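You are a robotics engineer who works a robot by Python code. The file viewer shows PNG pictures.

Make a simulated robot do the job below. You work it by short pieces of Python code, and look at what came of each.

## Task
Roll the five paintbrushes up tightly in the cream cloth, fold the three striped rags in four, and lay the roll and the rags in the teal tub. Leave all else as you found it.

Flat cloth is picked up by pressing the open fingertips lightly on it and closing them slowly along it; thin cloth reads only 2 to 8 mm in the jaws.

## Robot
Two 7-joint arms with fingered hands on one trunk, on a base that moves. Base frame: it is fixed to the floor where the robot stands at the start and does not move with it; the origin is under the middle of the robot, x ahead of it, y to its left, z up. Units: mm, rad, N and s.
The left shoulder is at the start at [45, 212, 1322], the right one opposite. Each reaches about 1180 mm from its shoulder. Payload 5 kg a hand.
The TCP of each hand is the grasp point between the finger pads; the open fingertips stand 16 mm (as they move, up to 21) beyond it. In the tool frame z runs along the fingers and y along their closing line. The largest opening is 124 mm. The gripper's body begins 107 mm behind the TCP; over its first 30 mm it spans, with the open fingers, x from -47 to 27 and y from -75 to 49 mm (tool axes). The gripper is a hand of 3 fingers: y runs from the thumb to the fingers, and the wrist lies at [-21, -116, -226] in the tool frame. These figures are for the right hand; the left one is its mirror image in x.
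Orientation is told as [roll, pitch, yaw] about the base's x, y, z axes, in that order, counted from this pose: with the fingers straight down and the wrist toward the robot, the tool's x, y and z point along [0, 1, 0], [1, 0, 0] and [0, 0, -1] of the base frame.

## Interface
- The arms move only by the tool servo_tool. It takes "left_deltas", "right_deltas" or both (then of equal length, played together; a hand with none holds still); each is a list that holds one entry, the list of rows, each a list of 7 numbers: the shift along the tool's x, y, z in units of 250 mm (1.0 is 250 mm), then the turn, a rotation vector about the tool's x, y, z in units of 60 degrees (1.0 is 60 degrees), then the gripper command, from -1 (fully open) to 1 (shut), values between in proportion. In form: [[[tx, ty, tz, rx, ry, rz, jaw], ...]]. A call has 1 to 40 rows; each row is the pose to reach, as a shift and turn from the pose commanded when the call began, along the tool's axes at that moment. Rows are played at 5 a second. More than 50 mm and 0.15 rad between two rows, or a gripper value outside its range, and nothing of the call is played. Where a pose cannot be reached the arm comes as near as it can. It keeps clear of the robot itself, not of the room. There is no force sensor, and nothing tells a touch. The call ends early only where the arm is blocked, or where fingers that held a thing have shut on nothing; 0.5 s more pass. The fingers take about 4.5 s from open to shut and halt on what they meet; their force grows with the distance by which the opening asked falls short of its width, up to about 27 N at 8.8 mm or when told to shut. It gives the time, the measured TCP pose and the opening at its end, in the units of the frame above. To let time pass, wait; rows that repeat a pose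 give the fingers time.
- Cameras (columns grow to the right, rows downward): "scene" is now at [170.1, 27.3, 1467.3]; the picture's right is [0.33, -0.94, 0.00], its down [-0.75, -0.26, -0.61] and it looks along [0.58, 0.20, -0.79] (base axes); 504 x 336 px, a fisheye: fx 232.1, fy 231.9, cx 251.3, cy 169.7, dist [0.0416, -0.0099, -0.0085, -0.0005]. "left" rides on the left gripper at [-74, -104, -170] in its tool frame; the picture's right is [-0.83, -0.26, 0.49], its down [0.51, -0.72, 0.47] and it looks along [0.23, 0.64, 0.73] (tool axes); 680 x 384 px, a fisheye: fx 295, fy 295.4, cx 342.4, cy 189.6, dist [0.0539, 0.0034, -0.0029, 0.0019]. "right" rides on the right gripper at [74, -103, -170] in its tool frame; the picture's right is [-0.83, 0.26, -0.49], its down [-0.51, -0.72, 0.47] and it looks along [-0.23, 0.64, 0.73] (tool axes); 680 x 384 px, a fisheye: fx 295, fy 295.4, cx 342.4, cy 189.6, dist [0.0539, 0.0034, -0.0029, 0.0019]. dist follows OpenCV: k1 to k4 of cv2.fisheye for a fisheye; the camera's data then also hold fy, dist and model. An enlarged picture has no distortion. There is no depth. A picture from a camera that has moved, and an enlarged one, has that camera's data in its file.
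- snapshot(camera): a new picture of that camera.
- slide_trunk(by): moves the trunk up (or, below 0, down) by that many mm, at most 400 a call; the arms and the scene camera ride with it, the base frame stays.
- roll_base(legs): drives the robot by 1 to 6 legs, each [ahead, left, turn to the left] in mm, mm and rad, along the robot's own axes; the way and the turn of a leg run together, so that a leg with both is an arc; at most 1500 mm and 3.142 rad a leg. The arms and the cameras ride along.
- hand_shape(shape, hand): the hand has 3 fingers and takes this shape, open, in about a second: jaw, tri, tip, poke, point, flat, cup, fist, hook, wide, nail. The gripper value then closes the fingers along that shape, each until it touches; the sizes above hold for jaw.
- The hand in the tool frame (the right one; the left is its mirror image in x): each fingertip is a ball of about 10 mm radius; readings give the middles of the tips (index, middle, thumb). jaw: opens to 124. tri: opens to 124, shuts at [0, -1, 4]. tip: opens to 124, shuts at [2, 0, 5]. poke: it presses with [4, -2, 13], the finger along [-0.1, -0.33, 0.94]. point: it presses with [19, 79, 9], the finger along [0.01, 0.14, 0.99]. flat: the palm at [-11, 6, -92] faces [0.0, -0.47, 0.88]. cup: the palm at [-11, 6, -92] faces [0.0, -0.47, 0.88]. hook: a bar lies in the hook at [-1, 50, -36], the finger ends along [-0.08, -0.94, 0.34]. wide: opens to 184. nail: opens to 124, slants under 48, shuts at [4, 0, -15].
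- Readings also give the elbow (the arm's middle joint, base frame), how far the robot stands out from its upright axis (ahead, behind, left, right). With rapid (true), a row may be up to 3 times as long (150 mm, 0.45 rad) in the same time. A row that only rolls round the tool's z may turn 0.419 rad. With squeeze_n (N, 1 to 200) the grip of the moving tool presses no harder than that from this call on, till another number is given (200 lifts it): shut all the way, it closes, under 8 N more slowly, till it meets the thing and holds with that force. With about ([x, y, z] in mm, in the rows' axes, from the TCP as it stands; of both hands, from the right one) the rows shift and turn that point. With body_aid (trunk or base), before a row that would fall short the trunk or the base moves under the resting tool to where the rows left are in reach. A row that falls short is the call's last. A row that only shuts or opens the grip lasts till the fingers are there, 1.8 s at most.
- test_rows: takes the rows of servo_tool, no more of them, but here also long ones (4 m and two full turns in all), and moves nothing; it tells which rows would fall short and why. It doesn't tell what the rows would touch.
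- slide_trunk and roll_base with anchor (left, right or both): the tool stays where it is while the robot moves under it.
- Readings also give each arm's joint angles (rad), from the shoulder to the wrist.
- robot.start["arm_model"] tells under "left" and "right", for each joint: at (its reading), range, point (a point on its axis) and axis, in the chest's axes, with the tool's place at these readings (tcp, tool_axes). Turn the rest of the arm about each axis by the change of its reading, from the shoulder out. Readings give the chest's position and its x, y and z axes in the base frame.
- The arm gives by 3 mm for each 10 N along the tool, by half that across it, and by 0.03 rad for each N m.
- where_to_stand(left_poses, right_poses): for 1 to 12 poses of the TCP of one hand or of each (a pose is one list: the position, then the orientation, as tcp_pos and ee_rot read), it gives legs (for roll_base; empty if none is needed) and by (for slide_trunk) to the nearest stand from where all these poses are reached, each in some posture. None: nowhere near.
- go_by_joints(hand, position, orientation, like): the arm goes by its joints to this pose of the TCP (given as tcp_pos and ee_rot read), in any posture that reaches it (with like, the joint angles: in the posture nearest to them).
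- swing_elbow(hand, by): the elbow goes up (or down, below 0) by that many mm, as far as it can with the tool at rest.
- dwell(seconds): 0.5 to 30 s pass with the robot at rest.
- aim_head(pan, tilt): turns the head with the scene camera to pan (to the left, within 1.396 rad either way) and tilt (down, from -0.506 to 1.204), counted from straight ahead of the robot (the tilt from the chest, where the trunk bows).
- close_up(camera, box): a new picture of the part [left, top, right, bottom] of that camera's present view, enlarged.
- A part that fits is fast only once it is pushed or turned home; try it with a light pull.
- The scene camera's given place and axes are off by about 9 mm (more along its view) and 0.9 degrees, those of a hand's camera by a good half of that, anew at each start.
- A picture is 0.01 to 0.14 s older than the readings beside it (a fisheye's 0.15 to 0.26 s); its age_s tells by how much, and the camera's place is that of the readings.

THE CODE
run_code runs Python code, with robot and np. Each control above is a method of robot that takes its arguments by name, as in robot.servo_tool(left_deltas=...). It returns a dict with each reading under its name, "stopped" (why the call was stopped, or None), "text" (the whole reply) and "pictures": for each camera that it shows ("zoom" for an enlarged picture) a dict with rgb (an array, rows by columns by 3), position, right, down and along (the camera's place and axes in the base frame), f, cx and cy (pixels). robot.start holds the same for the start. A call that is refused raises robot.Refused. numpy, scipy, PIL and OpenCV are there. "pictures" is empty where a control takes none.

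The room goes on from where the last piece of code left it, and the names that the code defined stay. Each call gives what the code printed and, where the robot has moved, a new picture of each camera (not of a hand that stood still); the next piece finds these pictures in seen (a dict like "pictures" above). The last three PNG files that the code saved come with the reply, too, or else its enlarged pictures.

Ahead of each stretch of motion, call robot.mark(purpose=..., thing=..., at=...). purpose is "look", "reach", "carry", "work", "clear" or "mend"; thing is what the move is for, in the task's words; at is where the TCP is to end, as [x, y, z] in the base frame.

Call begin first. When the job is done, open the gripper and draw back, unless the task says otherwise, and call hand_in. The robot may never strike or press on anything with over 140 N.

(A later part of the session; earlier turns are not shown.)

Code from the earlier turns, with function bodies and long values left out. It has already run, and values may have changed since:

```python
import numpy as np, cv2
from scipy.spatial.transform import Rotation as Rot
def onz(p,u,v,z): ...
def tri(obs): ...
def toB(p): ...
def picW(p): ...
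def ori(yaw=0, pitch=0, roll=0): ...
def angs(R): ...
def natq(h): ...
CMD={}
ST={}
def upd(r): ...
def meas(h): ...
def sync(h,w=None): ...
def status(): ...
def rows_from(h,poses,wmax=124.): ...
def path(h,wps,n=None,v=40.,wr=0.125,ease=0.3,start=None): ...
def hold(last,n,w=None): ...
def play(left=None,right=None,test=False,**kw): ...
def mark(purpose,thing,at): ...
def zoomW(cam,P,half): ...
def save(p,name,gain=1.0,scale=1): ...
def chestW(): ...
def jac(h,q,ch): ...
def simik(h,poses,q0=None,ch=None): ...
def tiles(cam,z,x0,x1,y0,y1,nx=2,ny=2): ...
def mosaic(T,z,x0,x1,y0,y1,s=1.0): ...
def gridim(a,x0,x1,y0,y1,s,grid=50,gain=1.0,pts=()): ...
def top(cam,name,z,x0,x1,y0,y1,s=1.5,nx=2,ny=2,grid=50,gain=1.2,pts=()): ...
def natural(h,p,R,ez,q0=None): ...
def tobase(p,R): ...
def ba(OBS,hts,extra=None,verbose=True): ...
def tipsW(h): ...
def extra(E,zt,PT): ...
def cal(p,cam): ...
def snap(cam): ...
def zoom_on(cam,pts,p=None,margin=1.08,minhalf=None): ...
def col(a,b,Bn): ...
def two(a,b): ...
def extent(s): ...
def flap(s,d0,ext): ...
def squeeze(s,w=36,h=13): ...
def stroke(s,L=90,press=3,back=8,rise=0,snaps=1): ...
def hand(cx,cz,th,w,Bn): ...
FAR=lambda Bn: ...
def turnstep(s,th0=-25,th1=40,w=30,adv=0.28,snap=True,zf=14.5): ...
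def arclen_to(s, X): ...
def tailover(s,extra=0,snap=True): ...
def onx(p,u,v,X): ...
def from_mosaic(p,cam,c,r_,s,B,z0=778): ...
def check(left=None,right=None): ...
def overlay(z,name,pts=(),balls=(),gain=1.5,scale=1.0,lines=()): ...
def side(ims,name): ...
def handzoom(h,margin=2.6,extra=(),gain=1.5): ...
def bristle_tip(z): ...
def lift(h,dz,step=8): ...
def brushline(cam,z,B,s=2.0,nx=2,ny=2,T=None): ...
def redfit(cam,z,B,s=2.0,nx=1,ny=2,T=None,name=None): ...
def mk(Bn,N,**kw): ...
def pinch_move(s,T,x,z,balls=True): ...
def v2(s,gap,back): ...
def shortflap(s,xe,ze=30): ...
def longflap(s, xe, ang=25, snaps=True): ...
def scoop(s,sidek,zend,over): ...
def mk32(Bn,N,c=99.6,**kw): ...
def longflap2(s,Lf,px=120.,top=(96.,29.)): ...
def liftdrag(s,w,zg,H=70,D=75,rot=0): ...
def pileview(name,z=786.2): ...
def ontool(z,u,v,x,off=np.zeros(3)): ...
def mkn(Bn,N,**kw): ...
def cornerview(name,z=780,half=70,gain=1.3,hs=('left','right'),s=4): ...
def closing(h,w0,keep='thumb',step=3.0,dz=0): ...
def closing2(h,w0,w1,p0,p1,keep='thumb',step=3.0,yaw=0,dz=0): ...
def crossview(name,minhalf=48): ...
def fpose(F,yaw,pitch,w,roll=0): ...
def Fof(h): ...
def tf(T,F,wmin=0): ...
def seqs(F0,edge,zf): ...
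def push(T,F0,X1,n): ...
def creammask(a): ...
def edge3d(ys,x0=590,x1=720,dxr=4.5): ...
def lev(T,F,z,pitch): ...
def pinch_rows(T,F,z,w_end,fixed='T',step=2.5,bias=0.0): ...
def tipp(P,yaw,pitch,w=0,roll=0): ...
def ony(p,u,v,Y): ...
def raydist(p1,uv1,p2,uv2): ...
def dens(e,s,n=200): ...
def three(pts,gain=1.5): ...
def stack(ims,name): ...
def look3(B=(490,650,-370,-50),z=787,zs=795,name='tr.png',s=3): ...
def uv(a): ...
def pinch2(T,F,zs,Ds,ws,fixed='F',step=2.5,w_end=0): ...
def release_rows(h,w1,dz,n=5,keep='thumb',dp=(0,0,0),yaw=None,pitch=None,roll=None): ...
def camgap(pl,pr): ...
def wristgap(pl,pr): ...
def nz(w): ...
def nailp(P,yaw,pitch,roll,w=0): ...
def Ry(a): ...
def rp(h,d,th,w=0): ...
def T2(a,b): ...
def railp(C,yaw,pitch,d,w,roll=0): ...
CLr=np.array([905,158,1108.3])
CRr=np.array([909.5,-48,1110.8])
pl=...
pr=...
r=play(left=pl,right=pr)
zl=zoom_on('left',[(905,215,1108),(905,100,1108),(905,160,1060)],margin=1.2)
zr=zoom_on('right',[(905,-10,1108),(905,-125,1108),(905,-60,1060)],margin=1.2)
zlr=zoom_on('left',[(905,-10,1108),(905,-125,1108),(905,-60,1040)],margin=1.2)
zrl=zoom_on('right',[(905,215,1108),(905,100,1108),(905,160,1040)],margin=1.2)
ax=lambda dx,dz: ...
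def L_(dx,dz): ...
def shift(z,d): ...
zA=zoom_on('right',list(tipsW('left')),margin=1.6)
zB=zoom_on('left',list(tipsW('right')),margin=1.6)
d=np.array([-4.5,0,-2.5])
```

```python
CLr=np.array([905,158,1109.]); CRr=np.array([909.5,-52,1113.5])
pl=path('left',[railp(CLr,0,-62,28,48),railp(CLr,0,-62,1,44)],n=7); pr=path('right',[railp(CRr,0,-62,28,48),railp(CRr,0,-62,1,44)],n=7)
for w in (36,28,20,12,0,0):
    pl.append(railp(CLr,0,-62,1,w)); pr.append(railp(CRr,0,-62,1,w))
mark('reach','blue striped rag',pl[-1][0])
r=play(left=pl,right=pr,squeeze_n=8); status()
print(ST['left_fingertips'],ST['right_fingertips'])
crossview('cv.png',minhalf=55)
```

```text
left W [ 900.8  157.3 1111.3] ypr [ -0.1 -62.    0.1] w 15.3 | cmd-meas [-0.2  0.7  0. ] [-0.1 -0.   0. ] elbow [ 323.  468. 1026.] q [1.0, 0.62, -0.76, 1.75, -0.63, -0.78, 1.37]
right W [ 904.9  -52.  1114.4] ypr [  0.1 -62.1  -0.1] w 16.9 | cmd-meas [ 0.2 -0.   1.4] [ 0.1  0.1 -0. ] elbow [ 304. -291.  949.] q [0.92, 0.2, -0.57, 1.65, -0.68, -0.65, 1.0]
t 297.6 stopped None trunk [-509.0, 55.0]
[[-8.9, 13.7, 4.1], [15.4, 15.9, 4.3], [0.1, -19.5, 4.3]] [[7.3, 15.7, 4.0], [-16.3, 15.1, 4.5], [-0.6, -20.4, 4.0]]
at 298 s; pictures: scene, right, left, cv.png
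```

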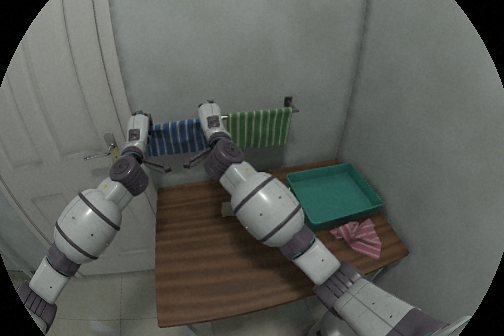

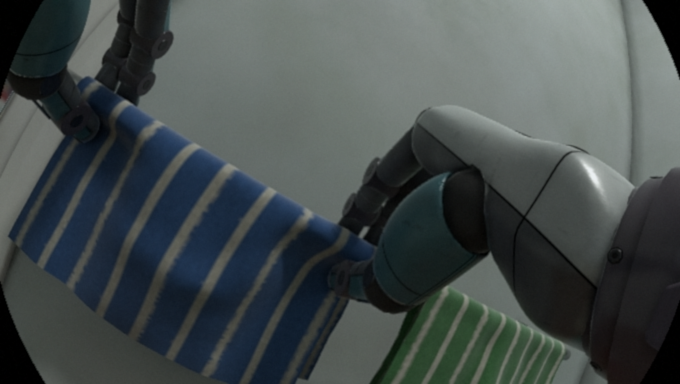

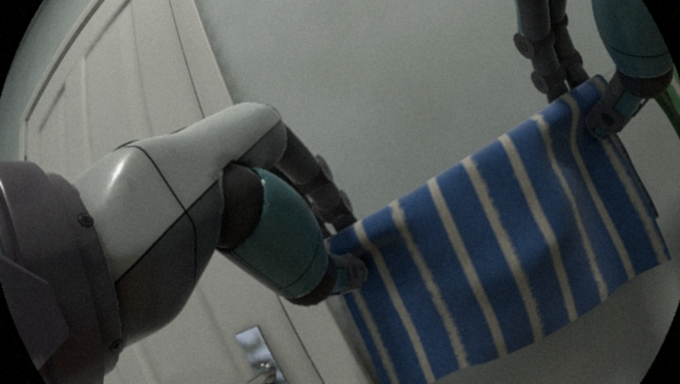

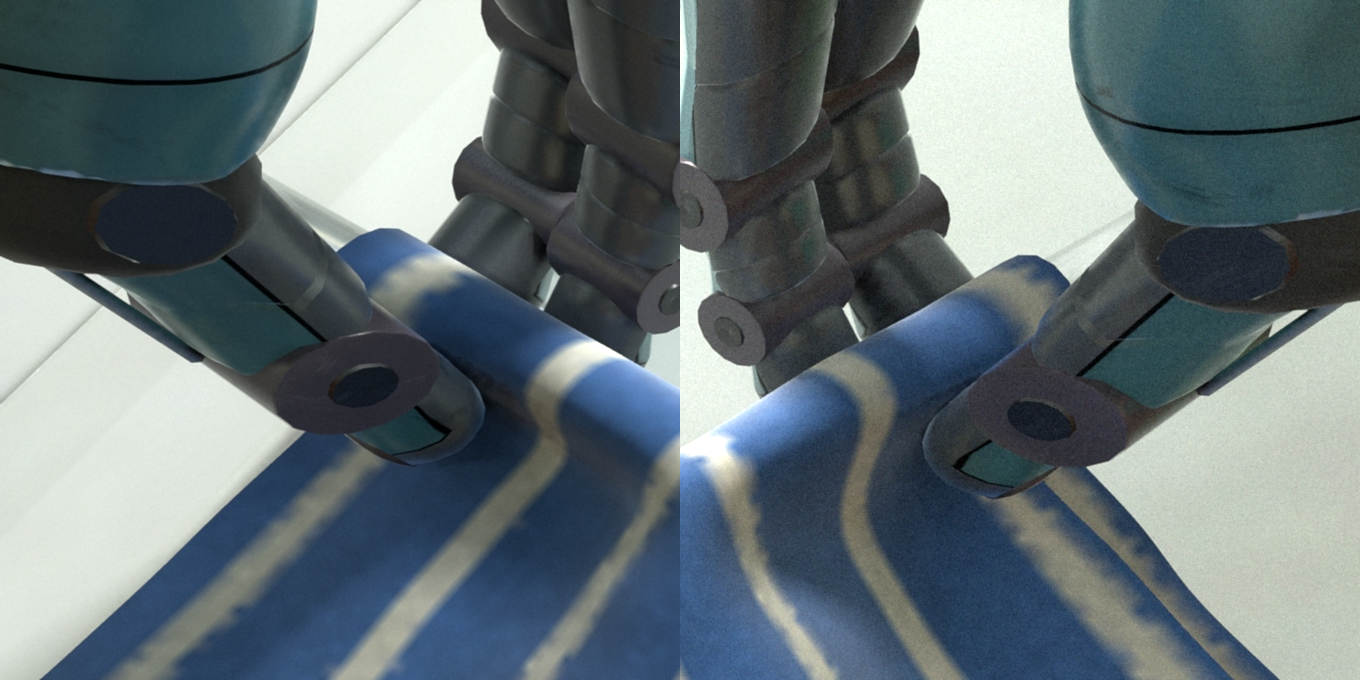

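```python
ds=[3.5,6,8.5,11,13,15,16.5,18,19.5,21,22.5,24,26,29,33,38]
pl=[railp(CLr,0,-62,d,0) for d in ds]; pr=[railp(CRr,0,-62,d,0) for d in ds]
mark('work','blue striped rag, off the rail by its middle',pl[-1][0])
r=play(left=pl,right=pr,squeeze_n=10); status()
print(ST['left_fingertips'],ST['right_fingertips'])
crossview('cv.png',minhalf=55)
```

```text
left W [ 868.2  157.4 1129.7] ypr [ -0.2 -62.    0.2] w 10.7 | cmd-meas [-0.3  0.6 -1. ] [-0.1 -0.   0. ] elbow [ 312.  486. 1030.] q [0.98, 0.67, -0.76, 1.86, -0.59, -0.84, 1.33]
right W [ 872.1  -52.1 1132.1] ypr [  0.2 -62.1  -0.2] w 6.9 | cmd-meas [0.3 0.1 1.1] [ 0.1  0.1 -0. ] elbow [ 293. -307.  946.] q [0.9, 0.24, -0.59, 1.76, -0.63, -0.72, 0.96]
t 301.6 stopped None trunk [-509.0, 55.0]
[[-8.2, 9.3, 3.2], [15.7, 12.2, 3.2], [-1.5, -10.2, 1.9]] [[8.2, 10.7, 4.2], [-15.5, 10.6, 2.9], [-0.3, -9.2, 1.7]]
at 302 s; pictures: scene, right, left, cv.png
```

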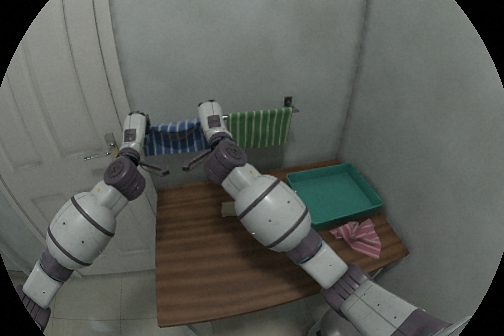

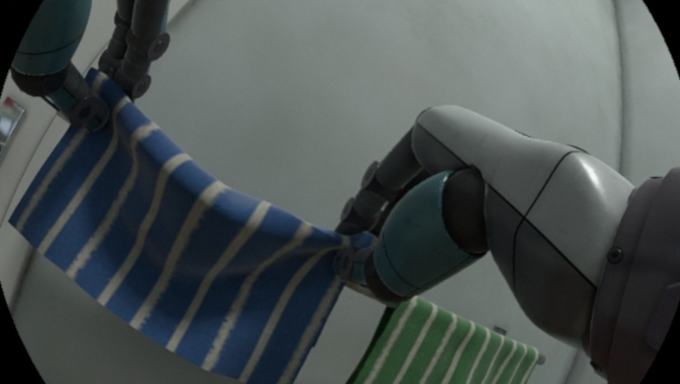

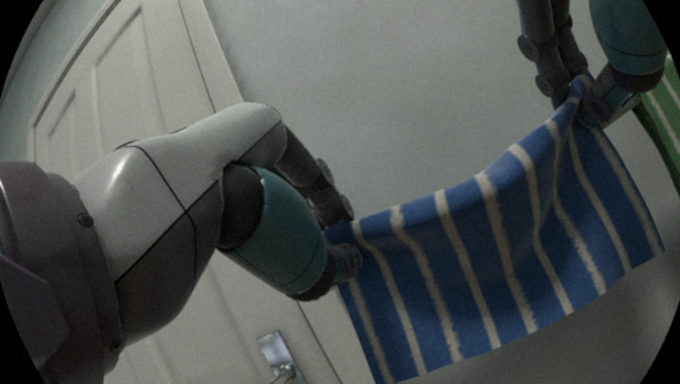

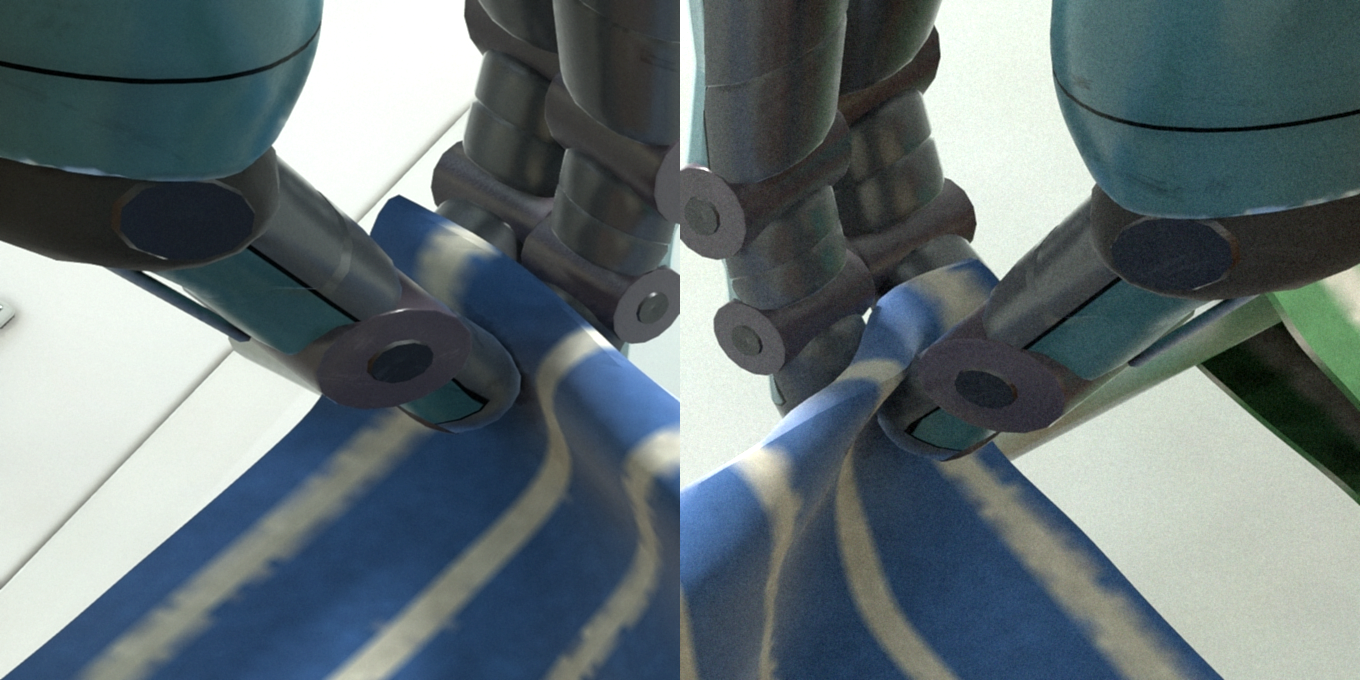

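```python
def pin(P,yaw,pitch,w=0,roll=0):
    """pose with the pinch line (7 mm beyond the TCP) at P"""
    R=ori(yaw,pitch,roll); return [np.asarray(P,float)-R@np.array([0,0,7.]),R,w]
def two(wps,yl,yr,off=(4.5,0,3.5),**k):
    pl=path('left',[pin((x,yl+dy,z),0,pt) for x,dy,z,pt in wps],**k); k.pop('v',None); k['n']=len(pl)
    pr=path('right',[pin(np.array([x,yr+dy,z])+off,0,pt) for x,dy,z,pt in wps],**k); return pl,pr
pl,pr=two([(810,5,1160,-55),(745,25,1150,-48),(740,50,1070,-42),(800,60,980,-38),(850,60,945,-36)],159,-54,v=24)
check(pl,pr); print(camgap(pl,pr))
mark('carry','blue striped rag',pl[-1][0])
r=play(left=pl,right=pr,squeeze_n=20); status()
zl,zr,zs=three([(850,250,950),(850,-30,950),(850,250,780),(850,-30,780)],gain=1.4)
```

```text
left rows 22 err 0.2 0.0 elbow min [ 238.  489. 1033.] max [ 311.  581. 1084.] end [ 283.  527. 1045.] margin [1.96, 1.08, 1.74, 0.28, 2.3, 0.85, 1.69]
right rows 22 err 0.2 0.0 elbow min [ 258. -334.  922.] max [ 299. -279.  957.] end [ 293. -279.  938.] margin [1.96, 0.59, 1.86, 0.4, 2.26, 0.78, 2.06]
62.4457584354736
left W [845.8 218.7 951.1] ypr [ -0.3 -36.2   0.2] w 4.2 | cmd-meas [ 0.1  0.3 -0.4] [-0.2  0.2  0.2] elbow [ 282.  528. 1045.] q [0.94, 0.78, -0.83, 1.78, -0.13, -0.85, 1.16]
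right W [849.8   5.8 953.9] ypr [ -0.  -35.9   0.2] w 5.4 | cmd-meas [0.6 0.2 0.3] [-0.1 -0.1 -0.1] elbow [ 302. -295.  949.] q [0.92, 0.22, -0.76, 1.63, -0.33, -0.98, 0.89]
t 307.1 stopped None trunk [-509.0, 55.0]
at 308 s; pictures: scene, right, left, a.png, b.png, c.png
```

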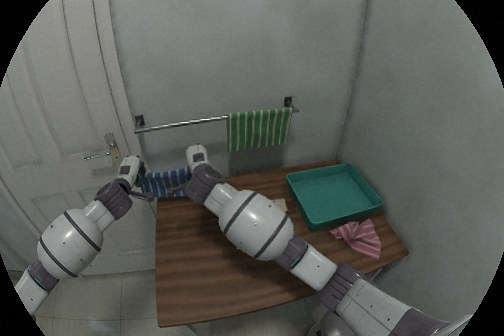

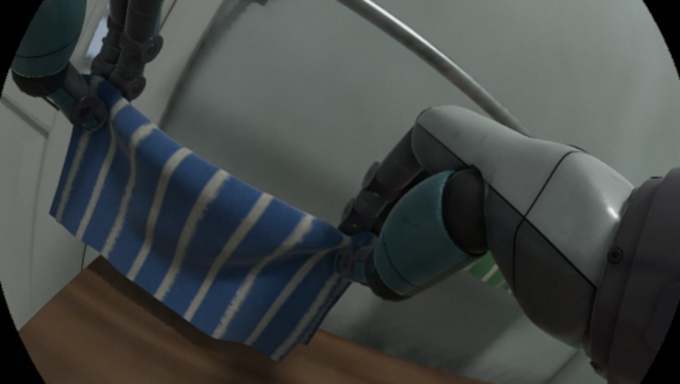

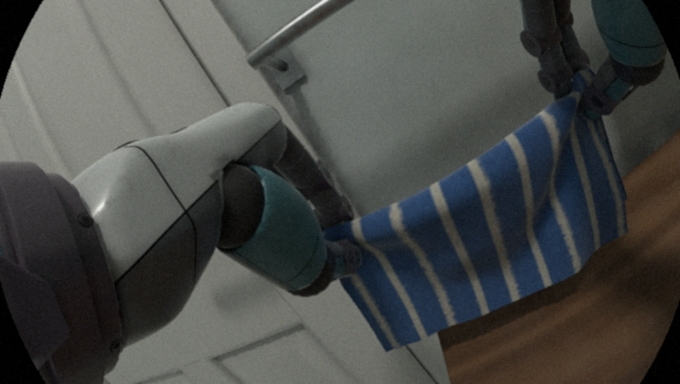

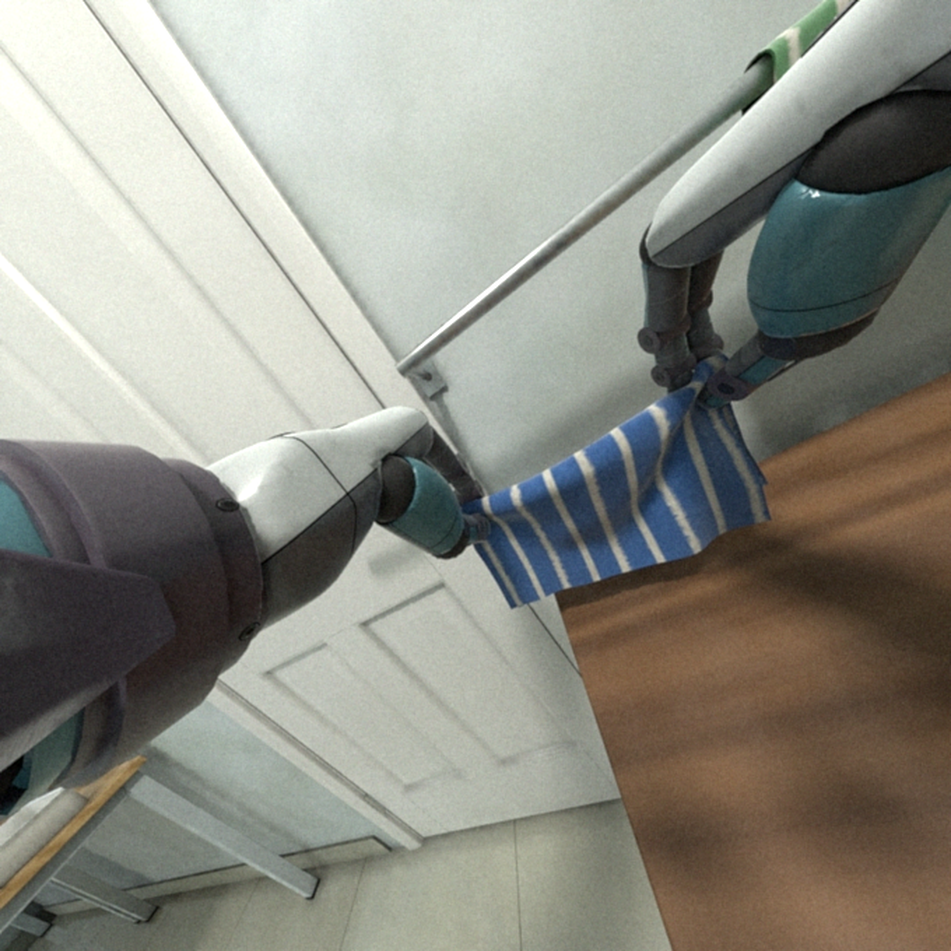

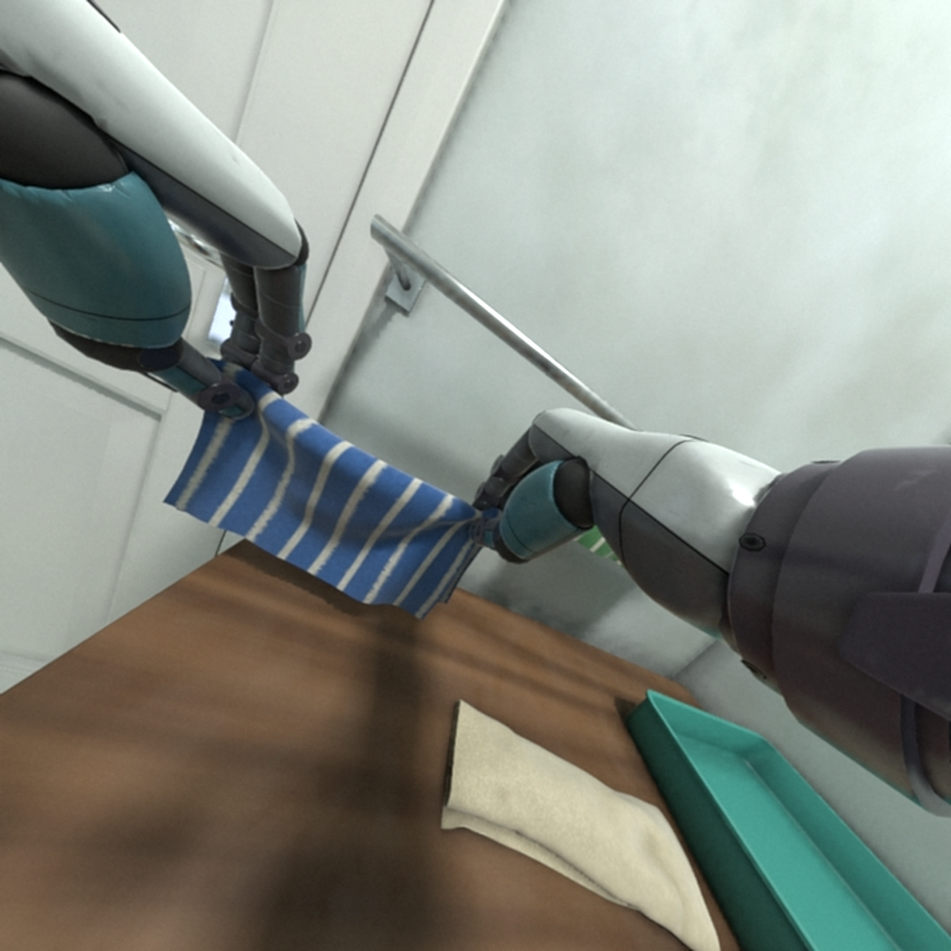

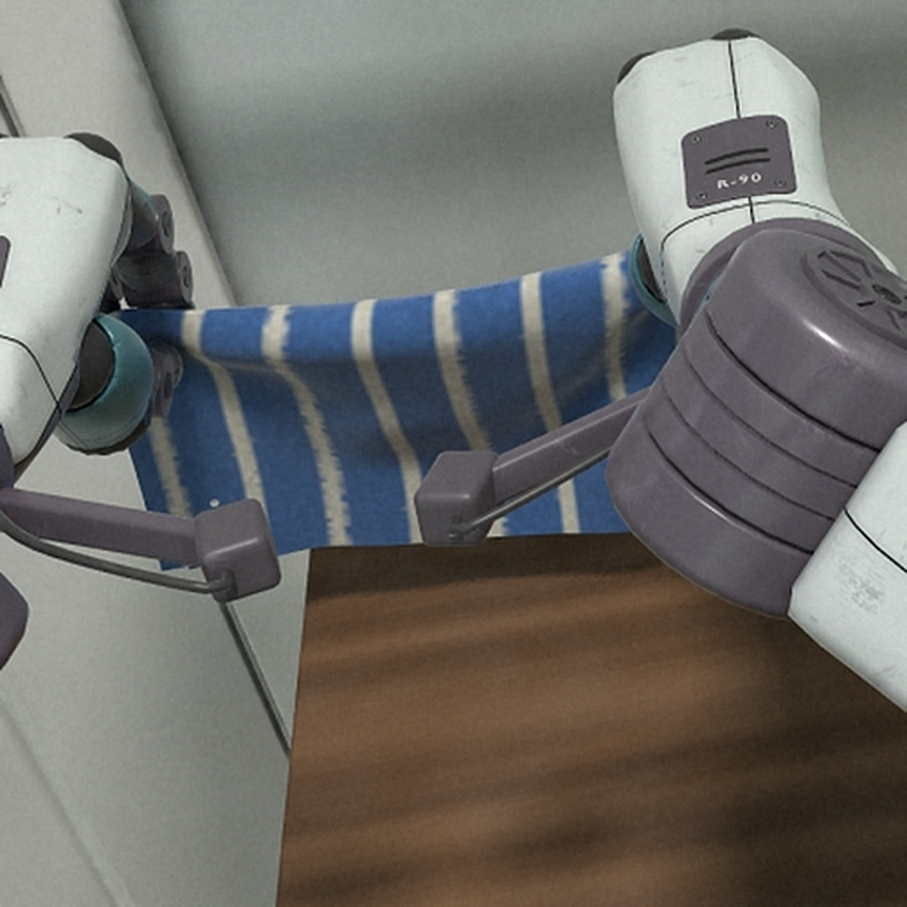

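```python
d=np.array([-4.5,0,-3.5])
zr_=shift(zr,d)
def T3(a,b,s=1.4): return tri([(zl,a[0]/s,a[1]/s),(zr_,b[0]/s,b[1]/s)])
print('front left',T3((511,608),(165,502)))
print('front right',T3((771,519),(418,618)))
print('back right',T3((767,484),(447,602)))
for u,v in [(557,600),(610,760),(668,950)]: print(onz(zl,u/1.4,v/1.4,779).round(1))
for u,v in [(310,550),(277,905)]: print(onz(zs,u/1.8,v/1.8,779).round(1))
```

```text
front left (array([859.5, 252. , 825.2]), array([2.3, 2.3]))
front right (array([838.6,   7.5, 828.1]), array([0.3, 0.3]))
back right (array([871.4, -24.4, 829.6]), array([0.2, 0.2]))
[892.  209.3 779. ]
[754.6 208.5 779. ]
[696.4 210.3 779. ]
[901.6 211.  779. ]
[716.6 208.4 779. ]
at 308 s; pictures: none, as the robot has not moved
```

```python
pl,pr=two([(862,0,912,-35),(846,0,884,-34),(802,0,842,-32),(755,0,812,-31),(722,0,801,-30)],216,-4,v=16)
check(pl,pr)
mark('work','blue striped rag, first fold laid down',pl[-1][0])
r=play(left=pl,right=pr,squeeze_n=20); status()
look3(B=(670,900,-60,280),z=782,zs=782,s=2)
crossview('cv.png',minhalf=70)
```

```text
left rows 19 err 0.2 0.0 elbow min [ 192.  512. 1003.] max [ 287.  545. 1043.] end [ 192.  545. 1003.] margin [1.81, 1.14, 1.72, 0.64, 2.54, 1.14, 1.69]
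right rows 19 err 0.2 0.0 elbow min [ 187. -324.  892.] max [ 302. -295.  949.] end [ 187. -324.  892.] margin [1.8, 0.62, 1.77, 0.76, 2.41, 1.03, 2.01]
left W [718.5 215.6 807.5] ypr [ -0.5 -30.3   0.3] w 4.0 | cmd-meas [-0.   0.4 -0.4] [-0.2  0.3  0.4] elbow [ 194.  547. 1006.] q [0.67, 0.82, -0.85, 1.88, -0.33, -0.87, 1.33]
right W [722.1  -4.8 810.2] ypr [  0.1 -30.    0.1] w 5.2 | cmd-meas [0.9 0.8 0.4] [-0.1 -0.  -0.2] elbow [ 186. -325.  892.] q [0.65, 0.3, -0.79, 1.76, -0.45, -0.97, 0.99]
t 312.0 stopped None trunk [-509.0, 55.0]
at 312 s; pictures: scene, right, left, tr.png, cv.png
```

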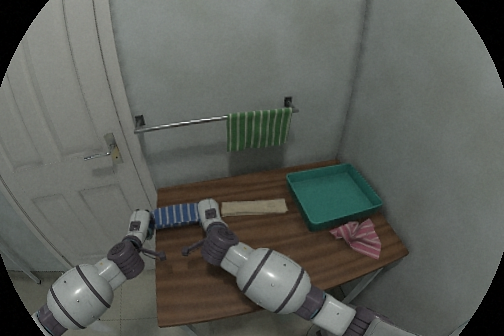

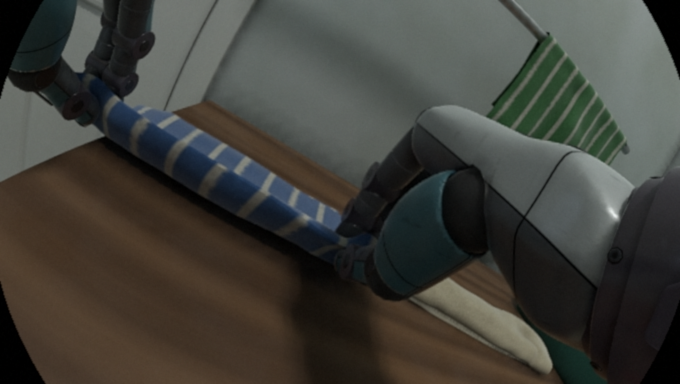

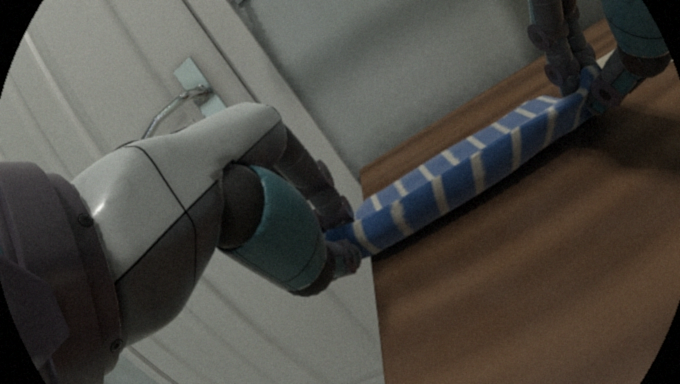

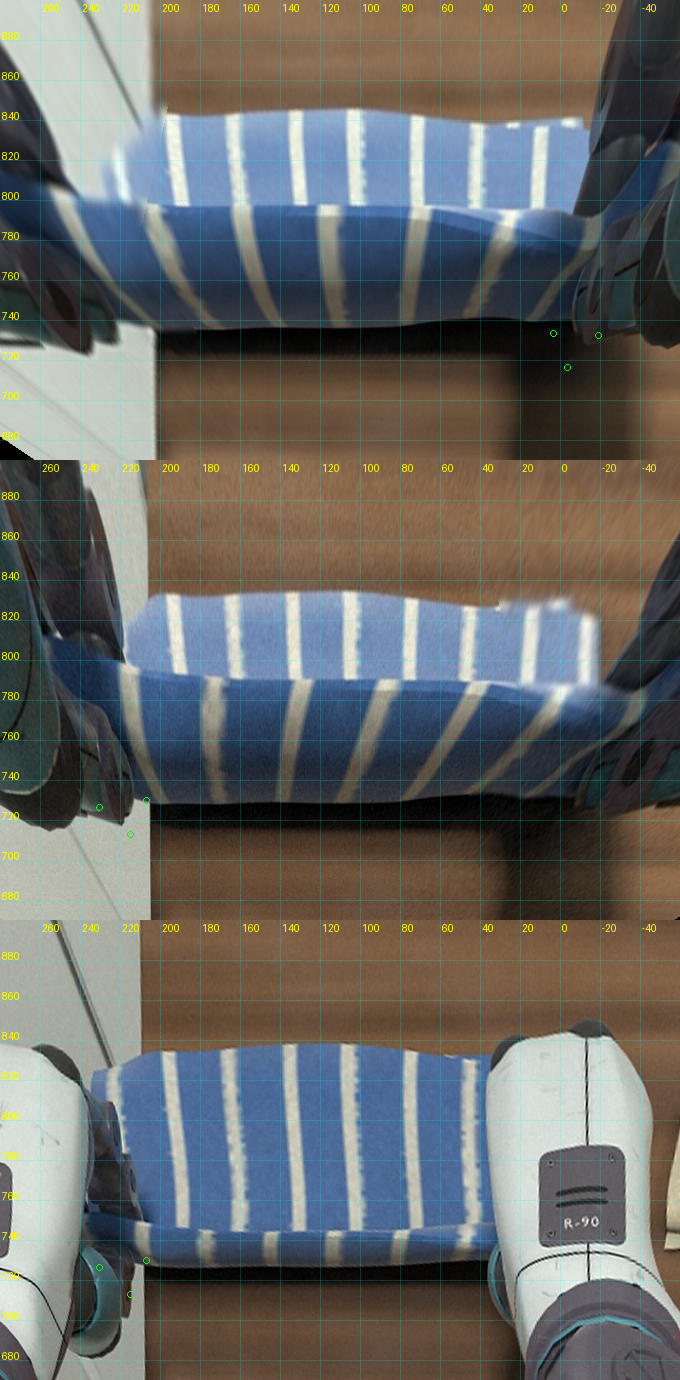

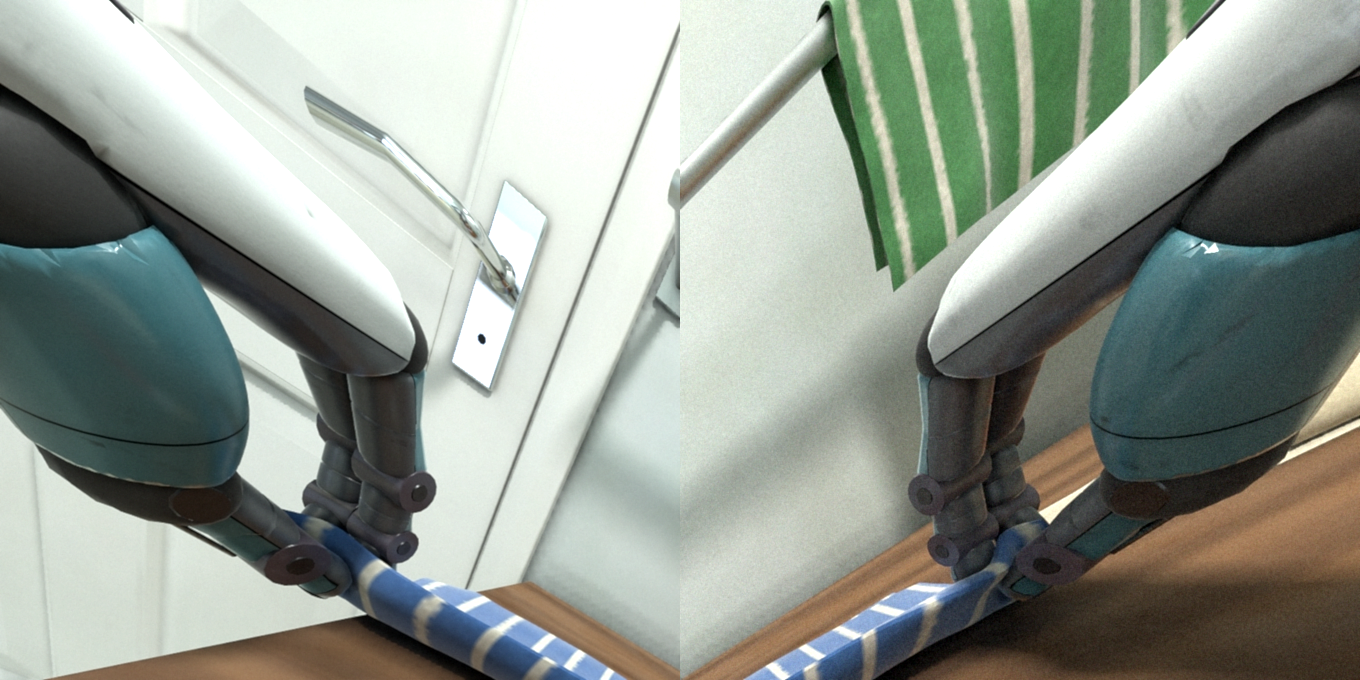

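```python
def Rx(a): return Rot.from_euler('x',a,degrees=True).as_matrix()
R0=ori(-65,-65)
def pR(P,R,w): return [np.asarray(P,float)-R@np.array([0,0,7.]),R,w]
def rel(h,w1=26):
    return release_rows(h,w1,4,n=5,keep='fingers',dp=(-12,0,0),pitch=-20)
pl=rel('left'); pr=rel('right')
pl+=path('left',[[pl[-1][0]+[-20,10,22],ori(-4,-22),32],pR((700,275,830),ori(-30,-45),42),pR((745,272,795),R0,50)],n=14,start=pl[-1])
pr+=path('right',[[pr[-1][0]+[-18,-2,24],ori(0,-20),32],[np.array([665,-50,875.]),ori(5,-25),40],[np.array([660,-110,900.]),ori(10,-30),48]],n=14,start=pr[-1])
check(pl,pr); print(camgap(pl,pr))
# the fold itself, tested ahead
test=[pR((763,216,787),R0,0)]+[pR((763,106+108*np.cos(np.radians(a)),790+95*np.sin(np.radians(a))),Rx(a*85/180)@R0,0) for a in range(10,181,10)]
check(pl+test,None)
```

```text
left rows 31 err 77.5 0.385 elbow min [155. 458. 979.] max [ 428.  607. 1216.] end [ 388.  532. 1216.] margin [1.3, 1.0, 0.0, 0.63, 0.51, 0.05, 0.04]
right rows 23 err 0.2 0.0 elbow min [  31. -327.  845.] max [213.  -9. 930.] end [ 125. -112.  865.] margin [1.42, 0.0, 1.81, 0.75, 0.74, 0.18, 0.9]
75.934601231234
left rows 50 err 77.5 0.385 elbow min [155. 271. 979.] max [ 513.  607. 1404.] end [ 513.  271. 1365.] margin [0.84, 0.6, 0.0, 0.63, 0.51, 0.05, 0.04]
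at 312 s; pictures: none, as the robot has not moved
```

```python
import types
def names(c):
    s=set(c.co_names)
    for k in c.co_consts:
        if isinstance(k,types.CodeType): s|=names(k)
    return s
for n in ['ori','angs','path','play','simik','fk','chestW','check','meas','upd','sync','toW','toB','picW','tobase','mark','status','hold','cal','proj','tri','onz','ray','tiles','mosaic','gridim','_zo','natq']:
    if n in globals(): print(n,sorted(x for x in names(globals()[n].__code__) if x in globals() and x not in('np',)))
```

```text
ori ['R0', 'Rot']
angs ['R2rpy']
path ['CMD', 'PchipInterpolator', 'Rot', 'Slerp', 'T']
play ['CMD', 'LOG', 'hold', 'robot', 'rows_from', 'sync', 'upd']
simik ['AM', 'Rot', 'ST', 'T', 'chestW', 'copy', 'fk', 'jac']
fk ['T', 'fk_chest']
chestW ['ST', 'T', 'WR', 'chest', 'toW']
check ['AM', 'simik']
meas ['ST', 'T', 'WR', 'rpy2R', 'toW']
upd ['ST']
sync ['CMD', 'meas']
toW ['WO', 'WR']
toB ['WO', 'WR']
picW ['T', 'WR', 'toW']
tobase ['R2rpy', 'WR', 'toB']
mark ['mark', 'robot', 'toB']
status ['CMD', 'Rot', 'ST', 'T', 'angs', 'meas', 'toW']
hold []
cal ['CAL', 'Rot', 'T', 'camR']
proj ['camR', 'stack']
tri ['ray']
onz ['ray']
ray ['camR']
tiles ['snap', 'zoom_on']
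mosaic ['cv2', 'proj', 'stack']
gridim ['Image', 'ImageDraw']
_zo ['picW', 'proj', 'robot', 'snap']
natq []
at 312 s; pictures: none, as the robot has not moved
```

```python
R0=np.array([[0,1,0],[1,0,0],[0,0,-1.]])
print(angs(ori(10,-20,5)),angs(CMD['left'][1]))
RE=ori(-65,-65)
pl=rel('left'); pr=rel('right')
pl+=path('left',[[pl[-1][0]+[-20,10,22],ori(-4,-22),32],pR((700,275,830),ori(-30,-45),42),pR((745,272,795),RE,50)],n=14,start=pl[-1])
pr+=path('right',[[pr[-1][0]+[-18,-2,24],ori(0,-20),32],[np.array([665,-50,875.]),ori(5,-25),40],[np.array([660,-110,900.]),ori(10,-30),48]],n=len(pl)-5,start=pr[-1])
check(pl,pr); print(camgap(pl,pr))
tst=[pR((763,216,787),RE,0)]+[pR((763,106+108*np.cos(np.radians(a)),790+95*np.sin(np.radians(a))),Rx(a*85/180)@RE,0) for a in range(10,181,10)]
check(pl+tst,None)
```

```text
[ 10. -20.   5.] [  0. -30.   0.]
left rows 19 err 0.3 0.0 elbow min [ 94. 453. 950.] max [ 252.  616. 1072.] end [252. 453. 961.] margin [1.49, 0.95, 1.68, 0.51, 2.19, 0.67, 1.54]
right rows 19 err 0.2 0.0 elbow min [ 143. -471.  894.] max [ 201. -325.  949.] end [ 143. -471.  949.] margin [1.76, 0.7, 1.77, 0.42, 2.46, 0.81, 2.04]
72.30733970068567
left rows 38 err 0.3 0.0 elbow min [ 94. 387. 950.] max [ 423.  616. 1099.] end [ 423.  387. 1090.] margin [1.49, 0.87, 1.22, 0.51, 0.54, 0.67, 0.34]
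at 312 s; pictures: none, as the robot has not moved
```

```python
mark('clear','blue striped rag',pl[6][0])
r=play(left=pl[:5],right=pr[:5],squeeze_n=200)
mark('reach','left end of the blue striped rag',pl[-1][0])
r=play(left=pl[5:],right=pr[5:]); status()
B=(660,880,-50,290)
gridim(mosaic(tiles('scene',782,*B,2,2),782,*B,3),*B,3,gain=1.25,grid=20,pts=tipsW('left')).save('c.png')
zl=zoom_on('left',[(690,220,780),(840,220,780),(760,280,780),(760,150,780)],margin=1.1); zr=zoom_on('right',[(690,220,780),(840,220,780),(760,290,790),(760,100,780)],margin=1.1)
overlay(zl,'a.png',gain=1.5,scale=1.4); overlay(zr,'b.png',gain=1.5,scale=1.4); print(zl['position'],zr['position'])
```

```text
left W [742.8 277.6 798.8] ypr [-64.8 -65.1  -0.3] w 48.4 | cmd-meas [-0.5  0.1 -0.8] [ 0.1 -0.1  0.1] elbow [254. 460. 967.] q [0.76, 0.57, -0.38, 0.84, -0.53, 1.33, 1.14]
right W [ 659.4 -110.7  900.1] ypr [ 10.3 -29.9  -0. ] w 46.5 | cmd-meas [ 0.6  0.7 -0.1] [ 0.  -0.1 -0.3] elbow [ 143. -473.  949.] q [0.6, 0.64, -0.69, 2.09, -0.07, -0.92, 0.82]
t 316.8 stopped None trunk [-509.0, 55.0]
[593.2 430.5 775.1] [475.1 -65.9 995.7]
at 317 s; pictures: scene, right, left, c.png, a.png, b.png
```

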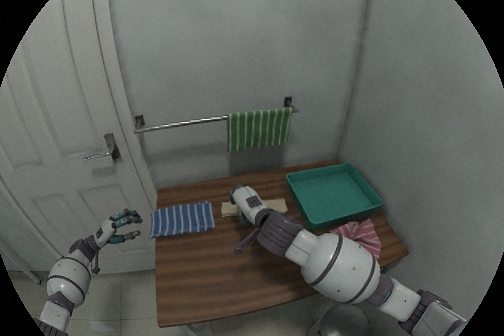

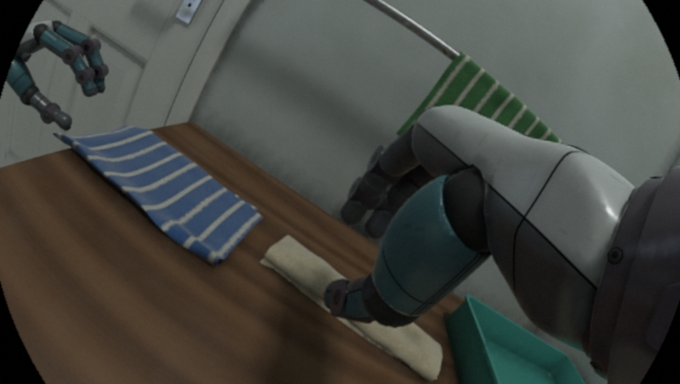

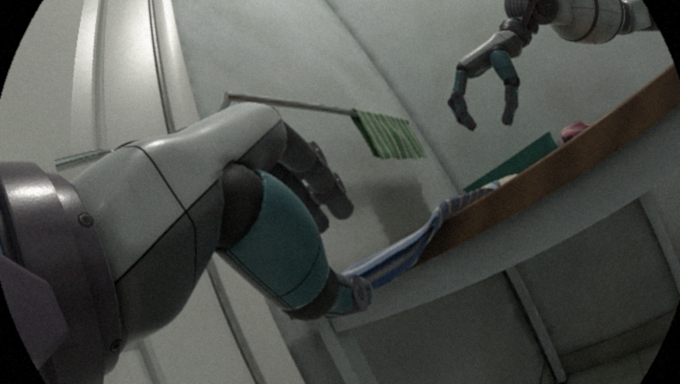

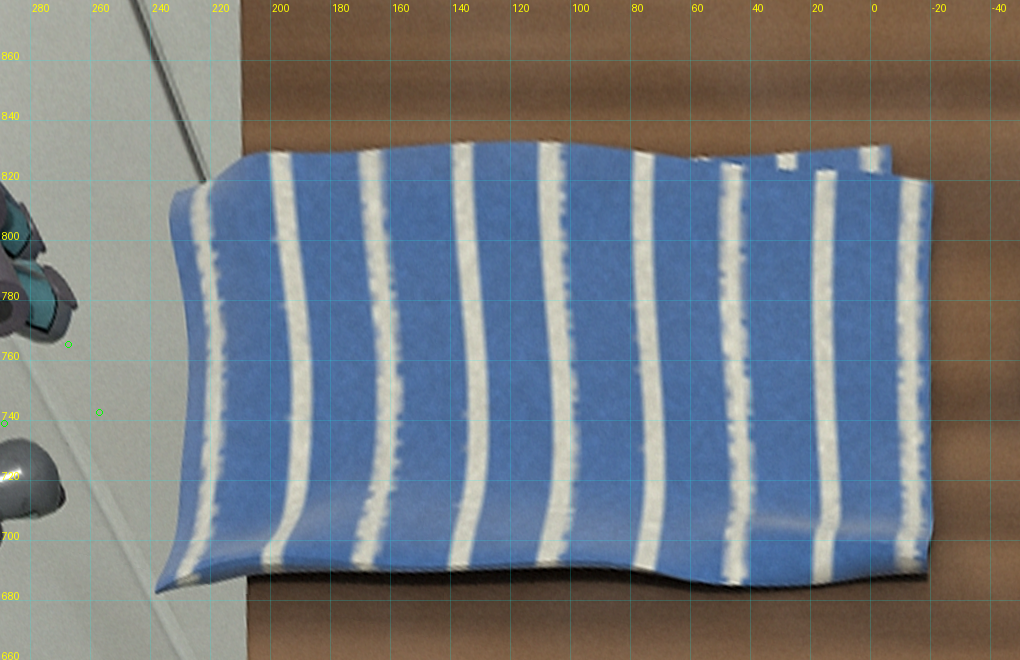

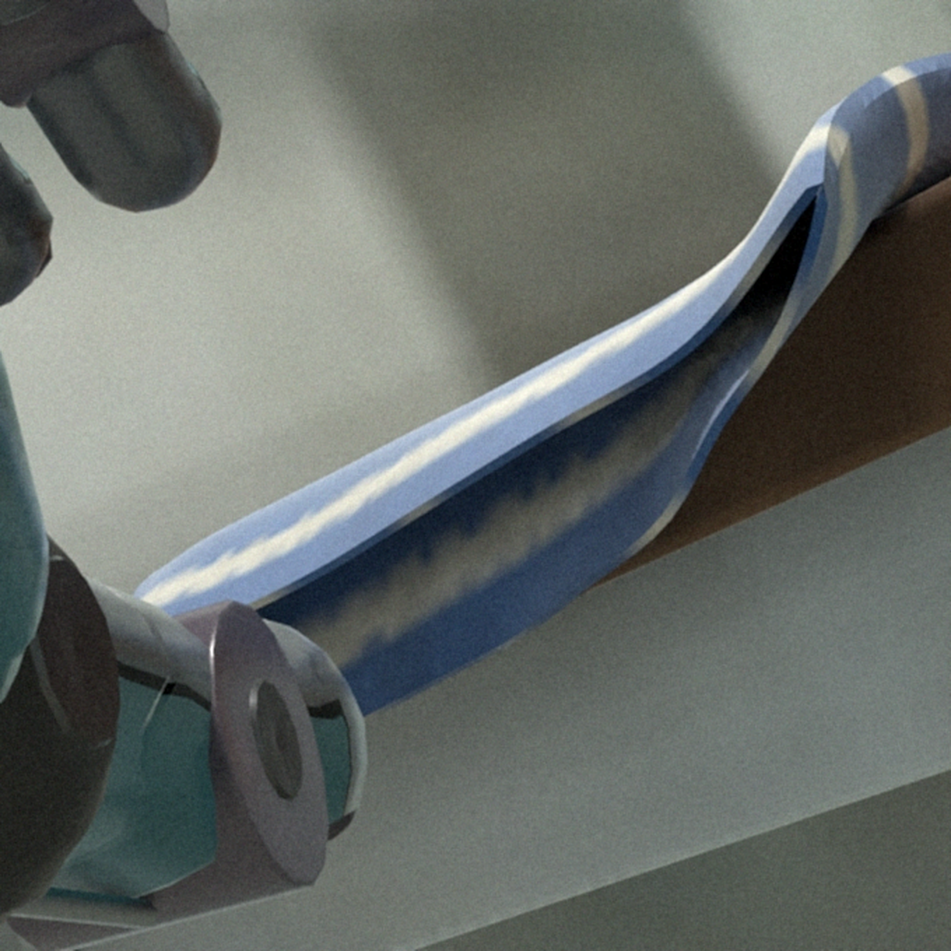

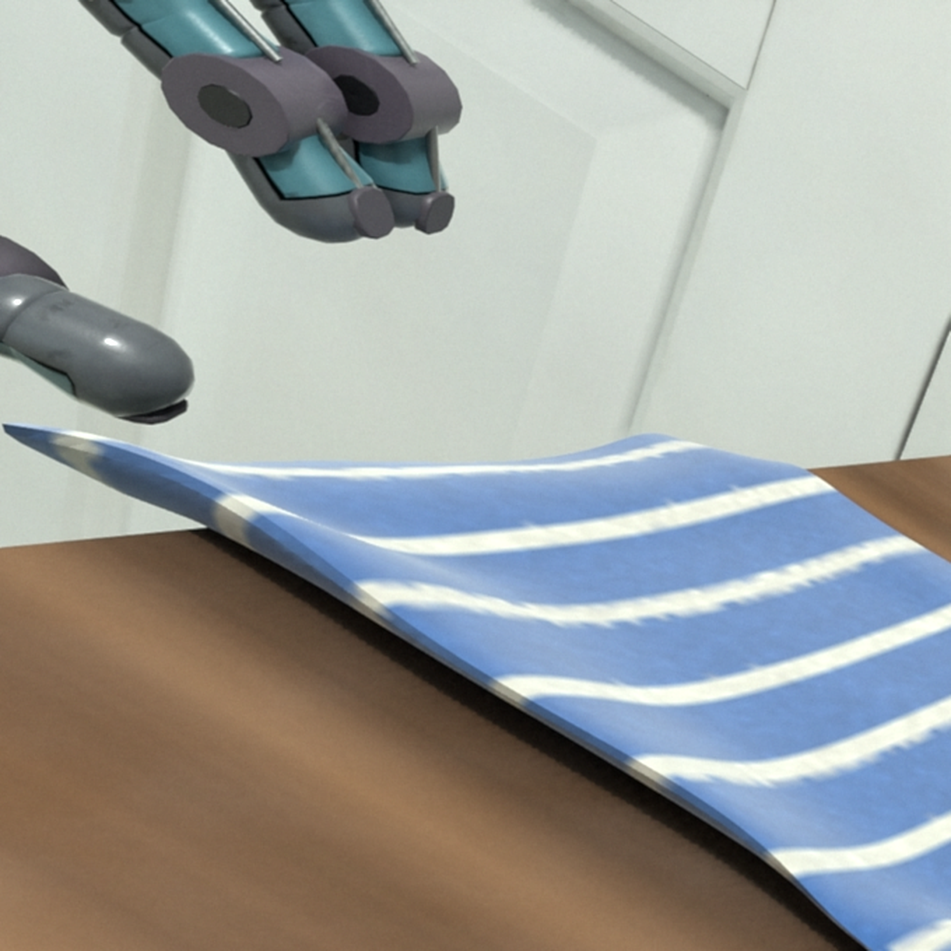

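```python
for nm,u,v in [('low',480,660),('low2',620,565),('top',450,495),('table bottom',700,540)]:
    print(nm,[ony(zl,u/1.4,v/1.4,Y).round() for Y in (209,225,232)])
def pT(T,R,w): return [np.asarray(T,float)-R@np.array([0,-(w/2+5),7.5]),R,w]
pl=path('left',[pT((750,256,748),RE,58),pT((757,228,739),RE,62),pT((758,223,752),RE,56),pT((758,222.5,772),RE,36),pT((758,221,783),RE,18),pT((758,219.5,786),RE,6)],n=20)
print([ (round(a[2]),(a[0]+a[1]@np.array([0,a[2]/2+8,6])).round().tolist()) for a in pl[::2]])
check(pl,None)
```

```text
low [array([773., 209., 755.]), array([760., 225., 756.]), array([754., 232., 757.])]
low2 [array([746., 209., 758.]), array([735., 225., 760.]), array([730., 232., 760.])]
top [array([765., 209., 775.]), array([752., 225., 775.]), array([747., 232., 775.])]
table bottom [array([734., 209., 757.]), array([724., 225., 759.]), array([720., 232., 759.])]
[(50, [751.0, 259.0, 825.0]), (52, [754.0, 253.0, 822.0]), (54, [757.0, 244.0, 817.0]), (57, [761.0, 234.0, 814.0]), (59, [764.0, 223.0, 811.0]), (60, [768.0, 211.0, 809.0]), (62, [770.0, 201.0, 808.0]), (57, [770.0, 198.0, 814.0]), (39, [767.0, 204.0, 817.0]), (12, [762.0, 212.0, 809.0])]
left rows 20 err 0.1 0.0 elbow min [254. 422. 957.] max [276. 459. 966.] end [261. 437. 957.] margin [1.91, 0.89, 2.15, 0.74, 2.3, 0.68, 1.86]
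at 317 s; pictures: none, as the robot has not moved
```

```python
def edge_pinch(X,Yt=223,z0=741):
    a=path('left',[pT((X-7,Yt+30,z0+6),RE,56),pT((X,Yt+1,z0),RE,60)],n=8)
    for k in range(1,12):
        f=k/11; a.append(pT((X,Yt-3.5*max(0,f-0.7)/0.3,z0+(786-z0)*min(1,f*1.1)),RE,60*(1-f)))
    return a+hold(a[-1],2)
pl=edge_pinch(757)
mark('reach','left end of the blue striped rag',pl[-1][0])
r=play(left=pl,squeeze_n=20); status(); print(ST['left_fingertips'])
zl=zoom_on('left',[(690,220,780),(840,220,780),(760,260,780),(760,150,780)],margin=1.0); zr=zoom_on('right',[(690,220,780),(840,220,780),(760,270,790),(760,130,780)],margin=1.0)
side([overlay(zl,None,gain=1.5),overlay(zr,None,gain=1.5)],'a.png')
B=(660,880,-50,290)
gridim(mosaic(tiles('scene',782,*B,2,2),782,*B,3),*B,3,gain=1.25,grid=20,pts=tipsW('left')).save('c.png')
```

```text
left W [755.4 223.3 794.5] ypr [-64.7 -65.   -0.4] w 0.0 | cmd-meas [-0.4  0.4 -0.8] [ 0.  -0.2  0.1] elbow [261. 438. 958.] q [0.76, 0.52, -0.41, 0.88, -0.55, 1.25, 1.13]
right W [ 659.6 -111.   900. ] ypr [ 10.3 -29.9  -0. ] w 46.5 | cmd-meas [0.4 1.  0. ] [ 0.  -0.1 -0.3] elbow [ 143. -473.  950.] q [0.6, 0.64, -0.69, 2.09, -0.07, -0.92, 0.82]
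t 321.5 stopped None trunk [-509.0, 55.0]
[[-9.4, 8.4, 5.9], [14.6, 4.7, 6.0], [-1.0, -11.5, 5.1]]
at 322 s; pictures: scene, left, a.png, c.png
```

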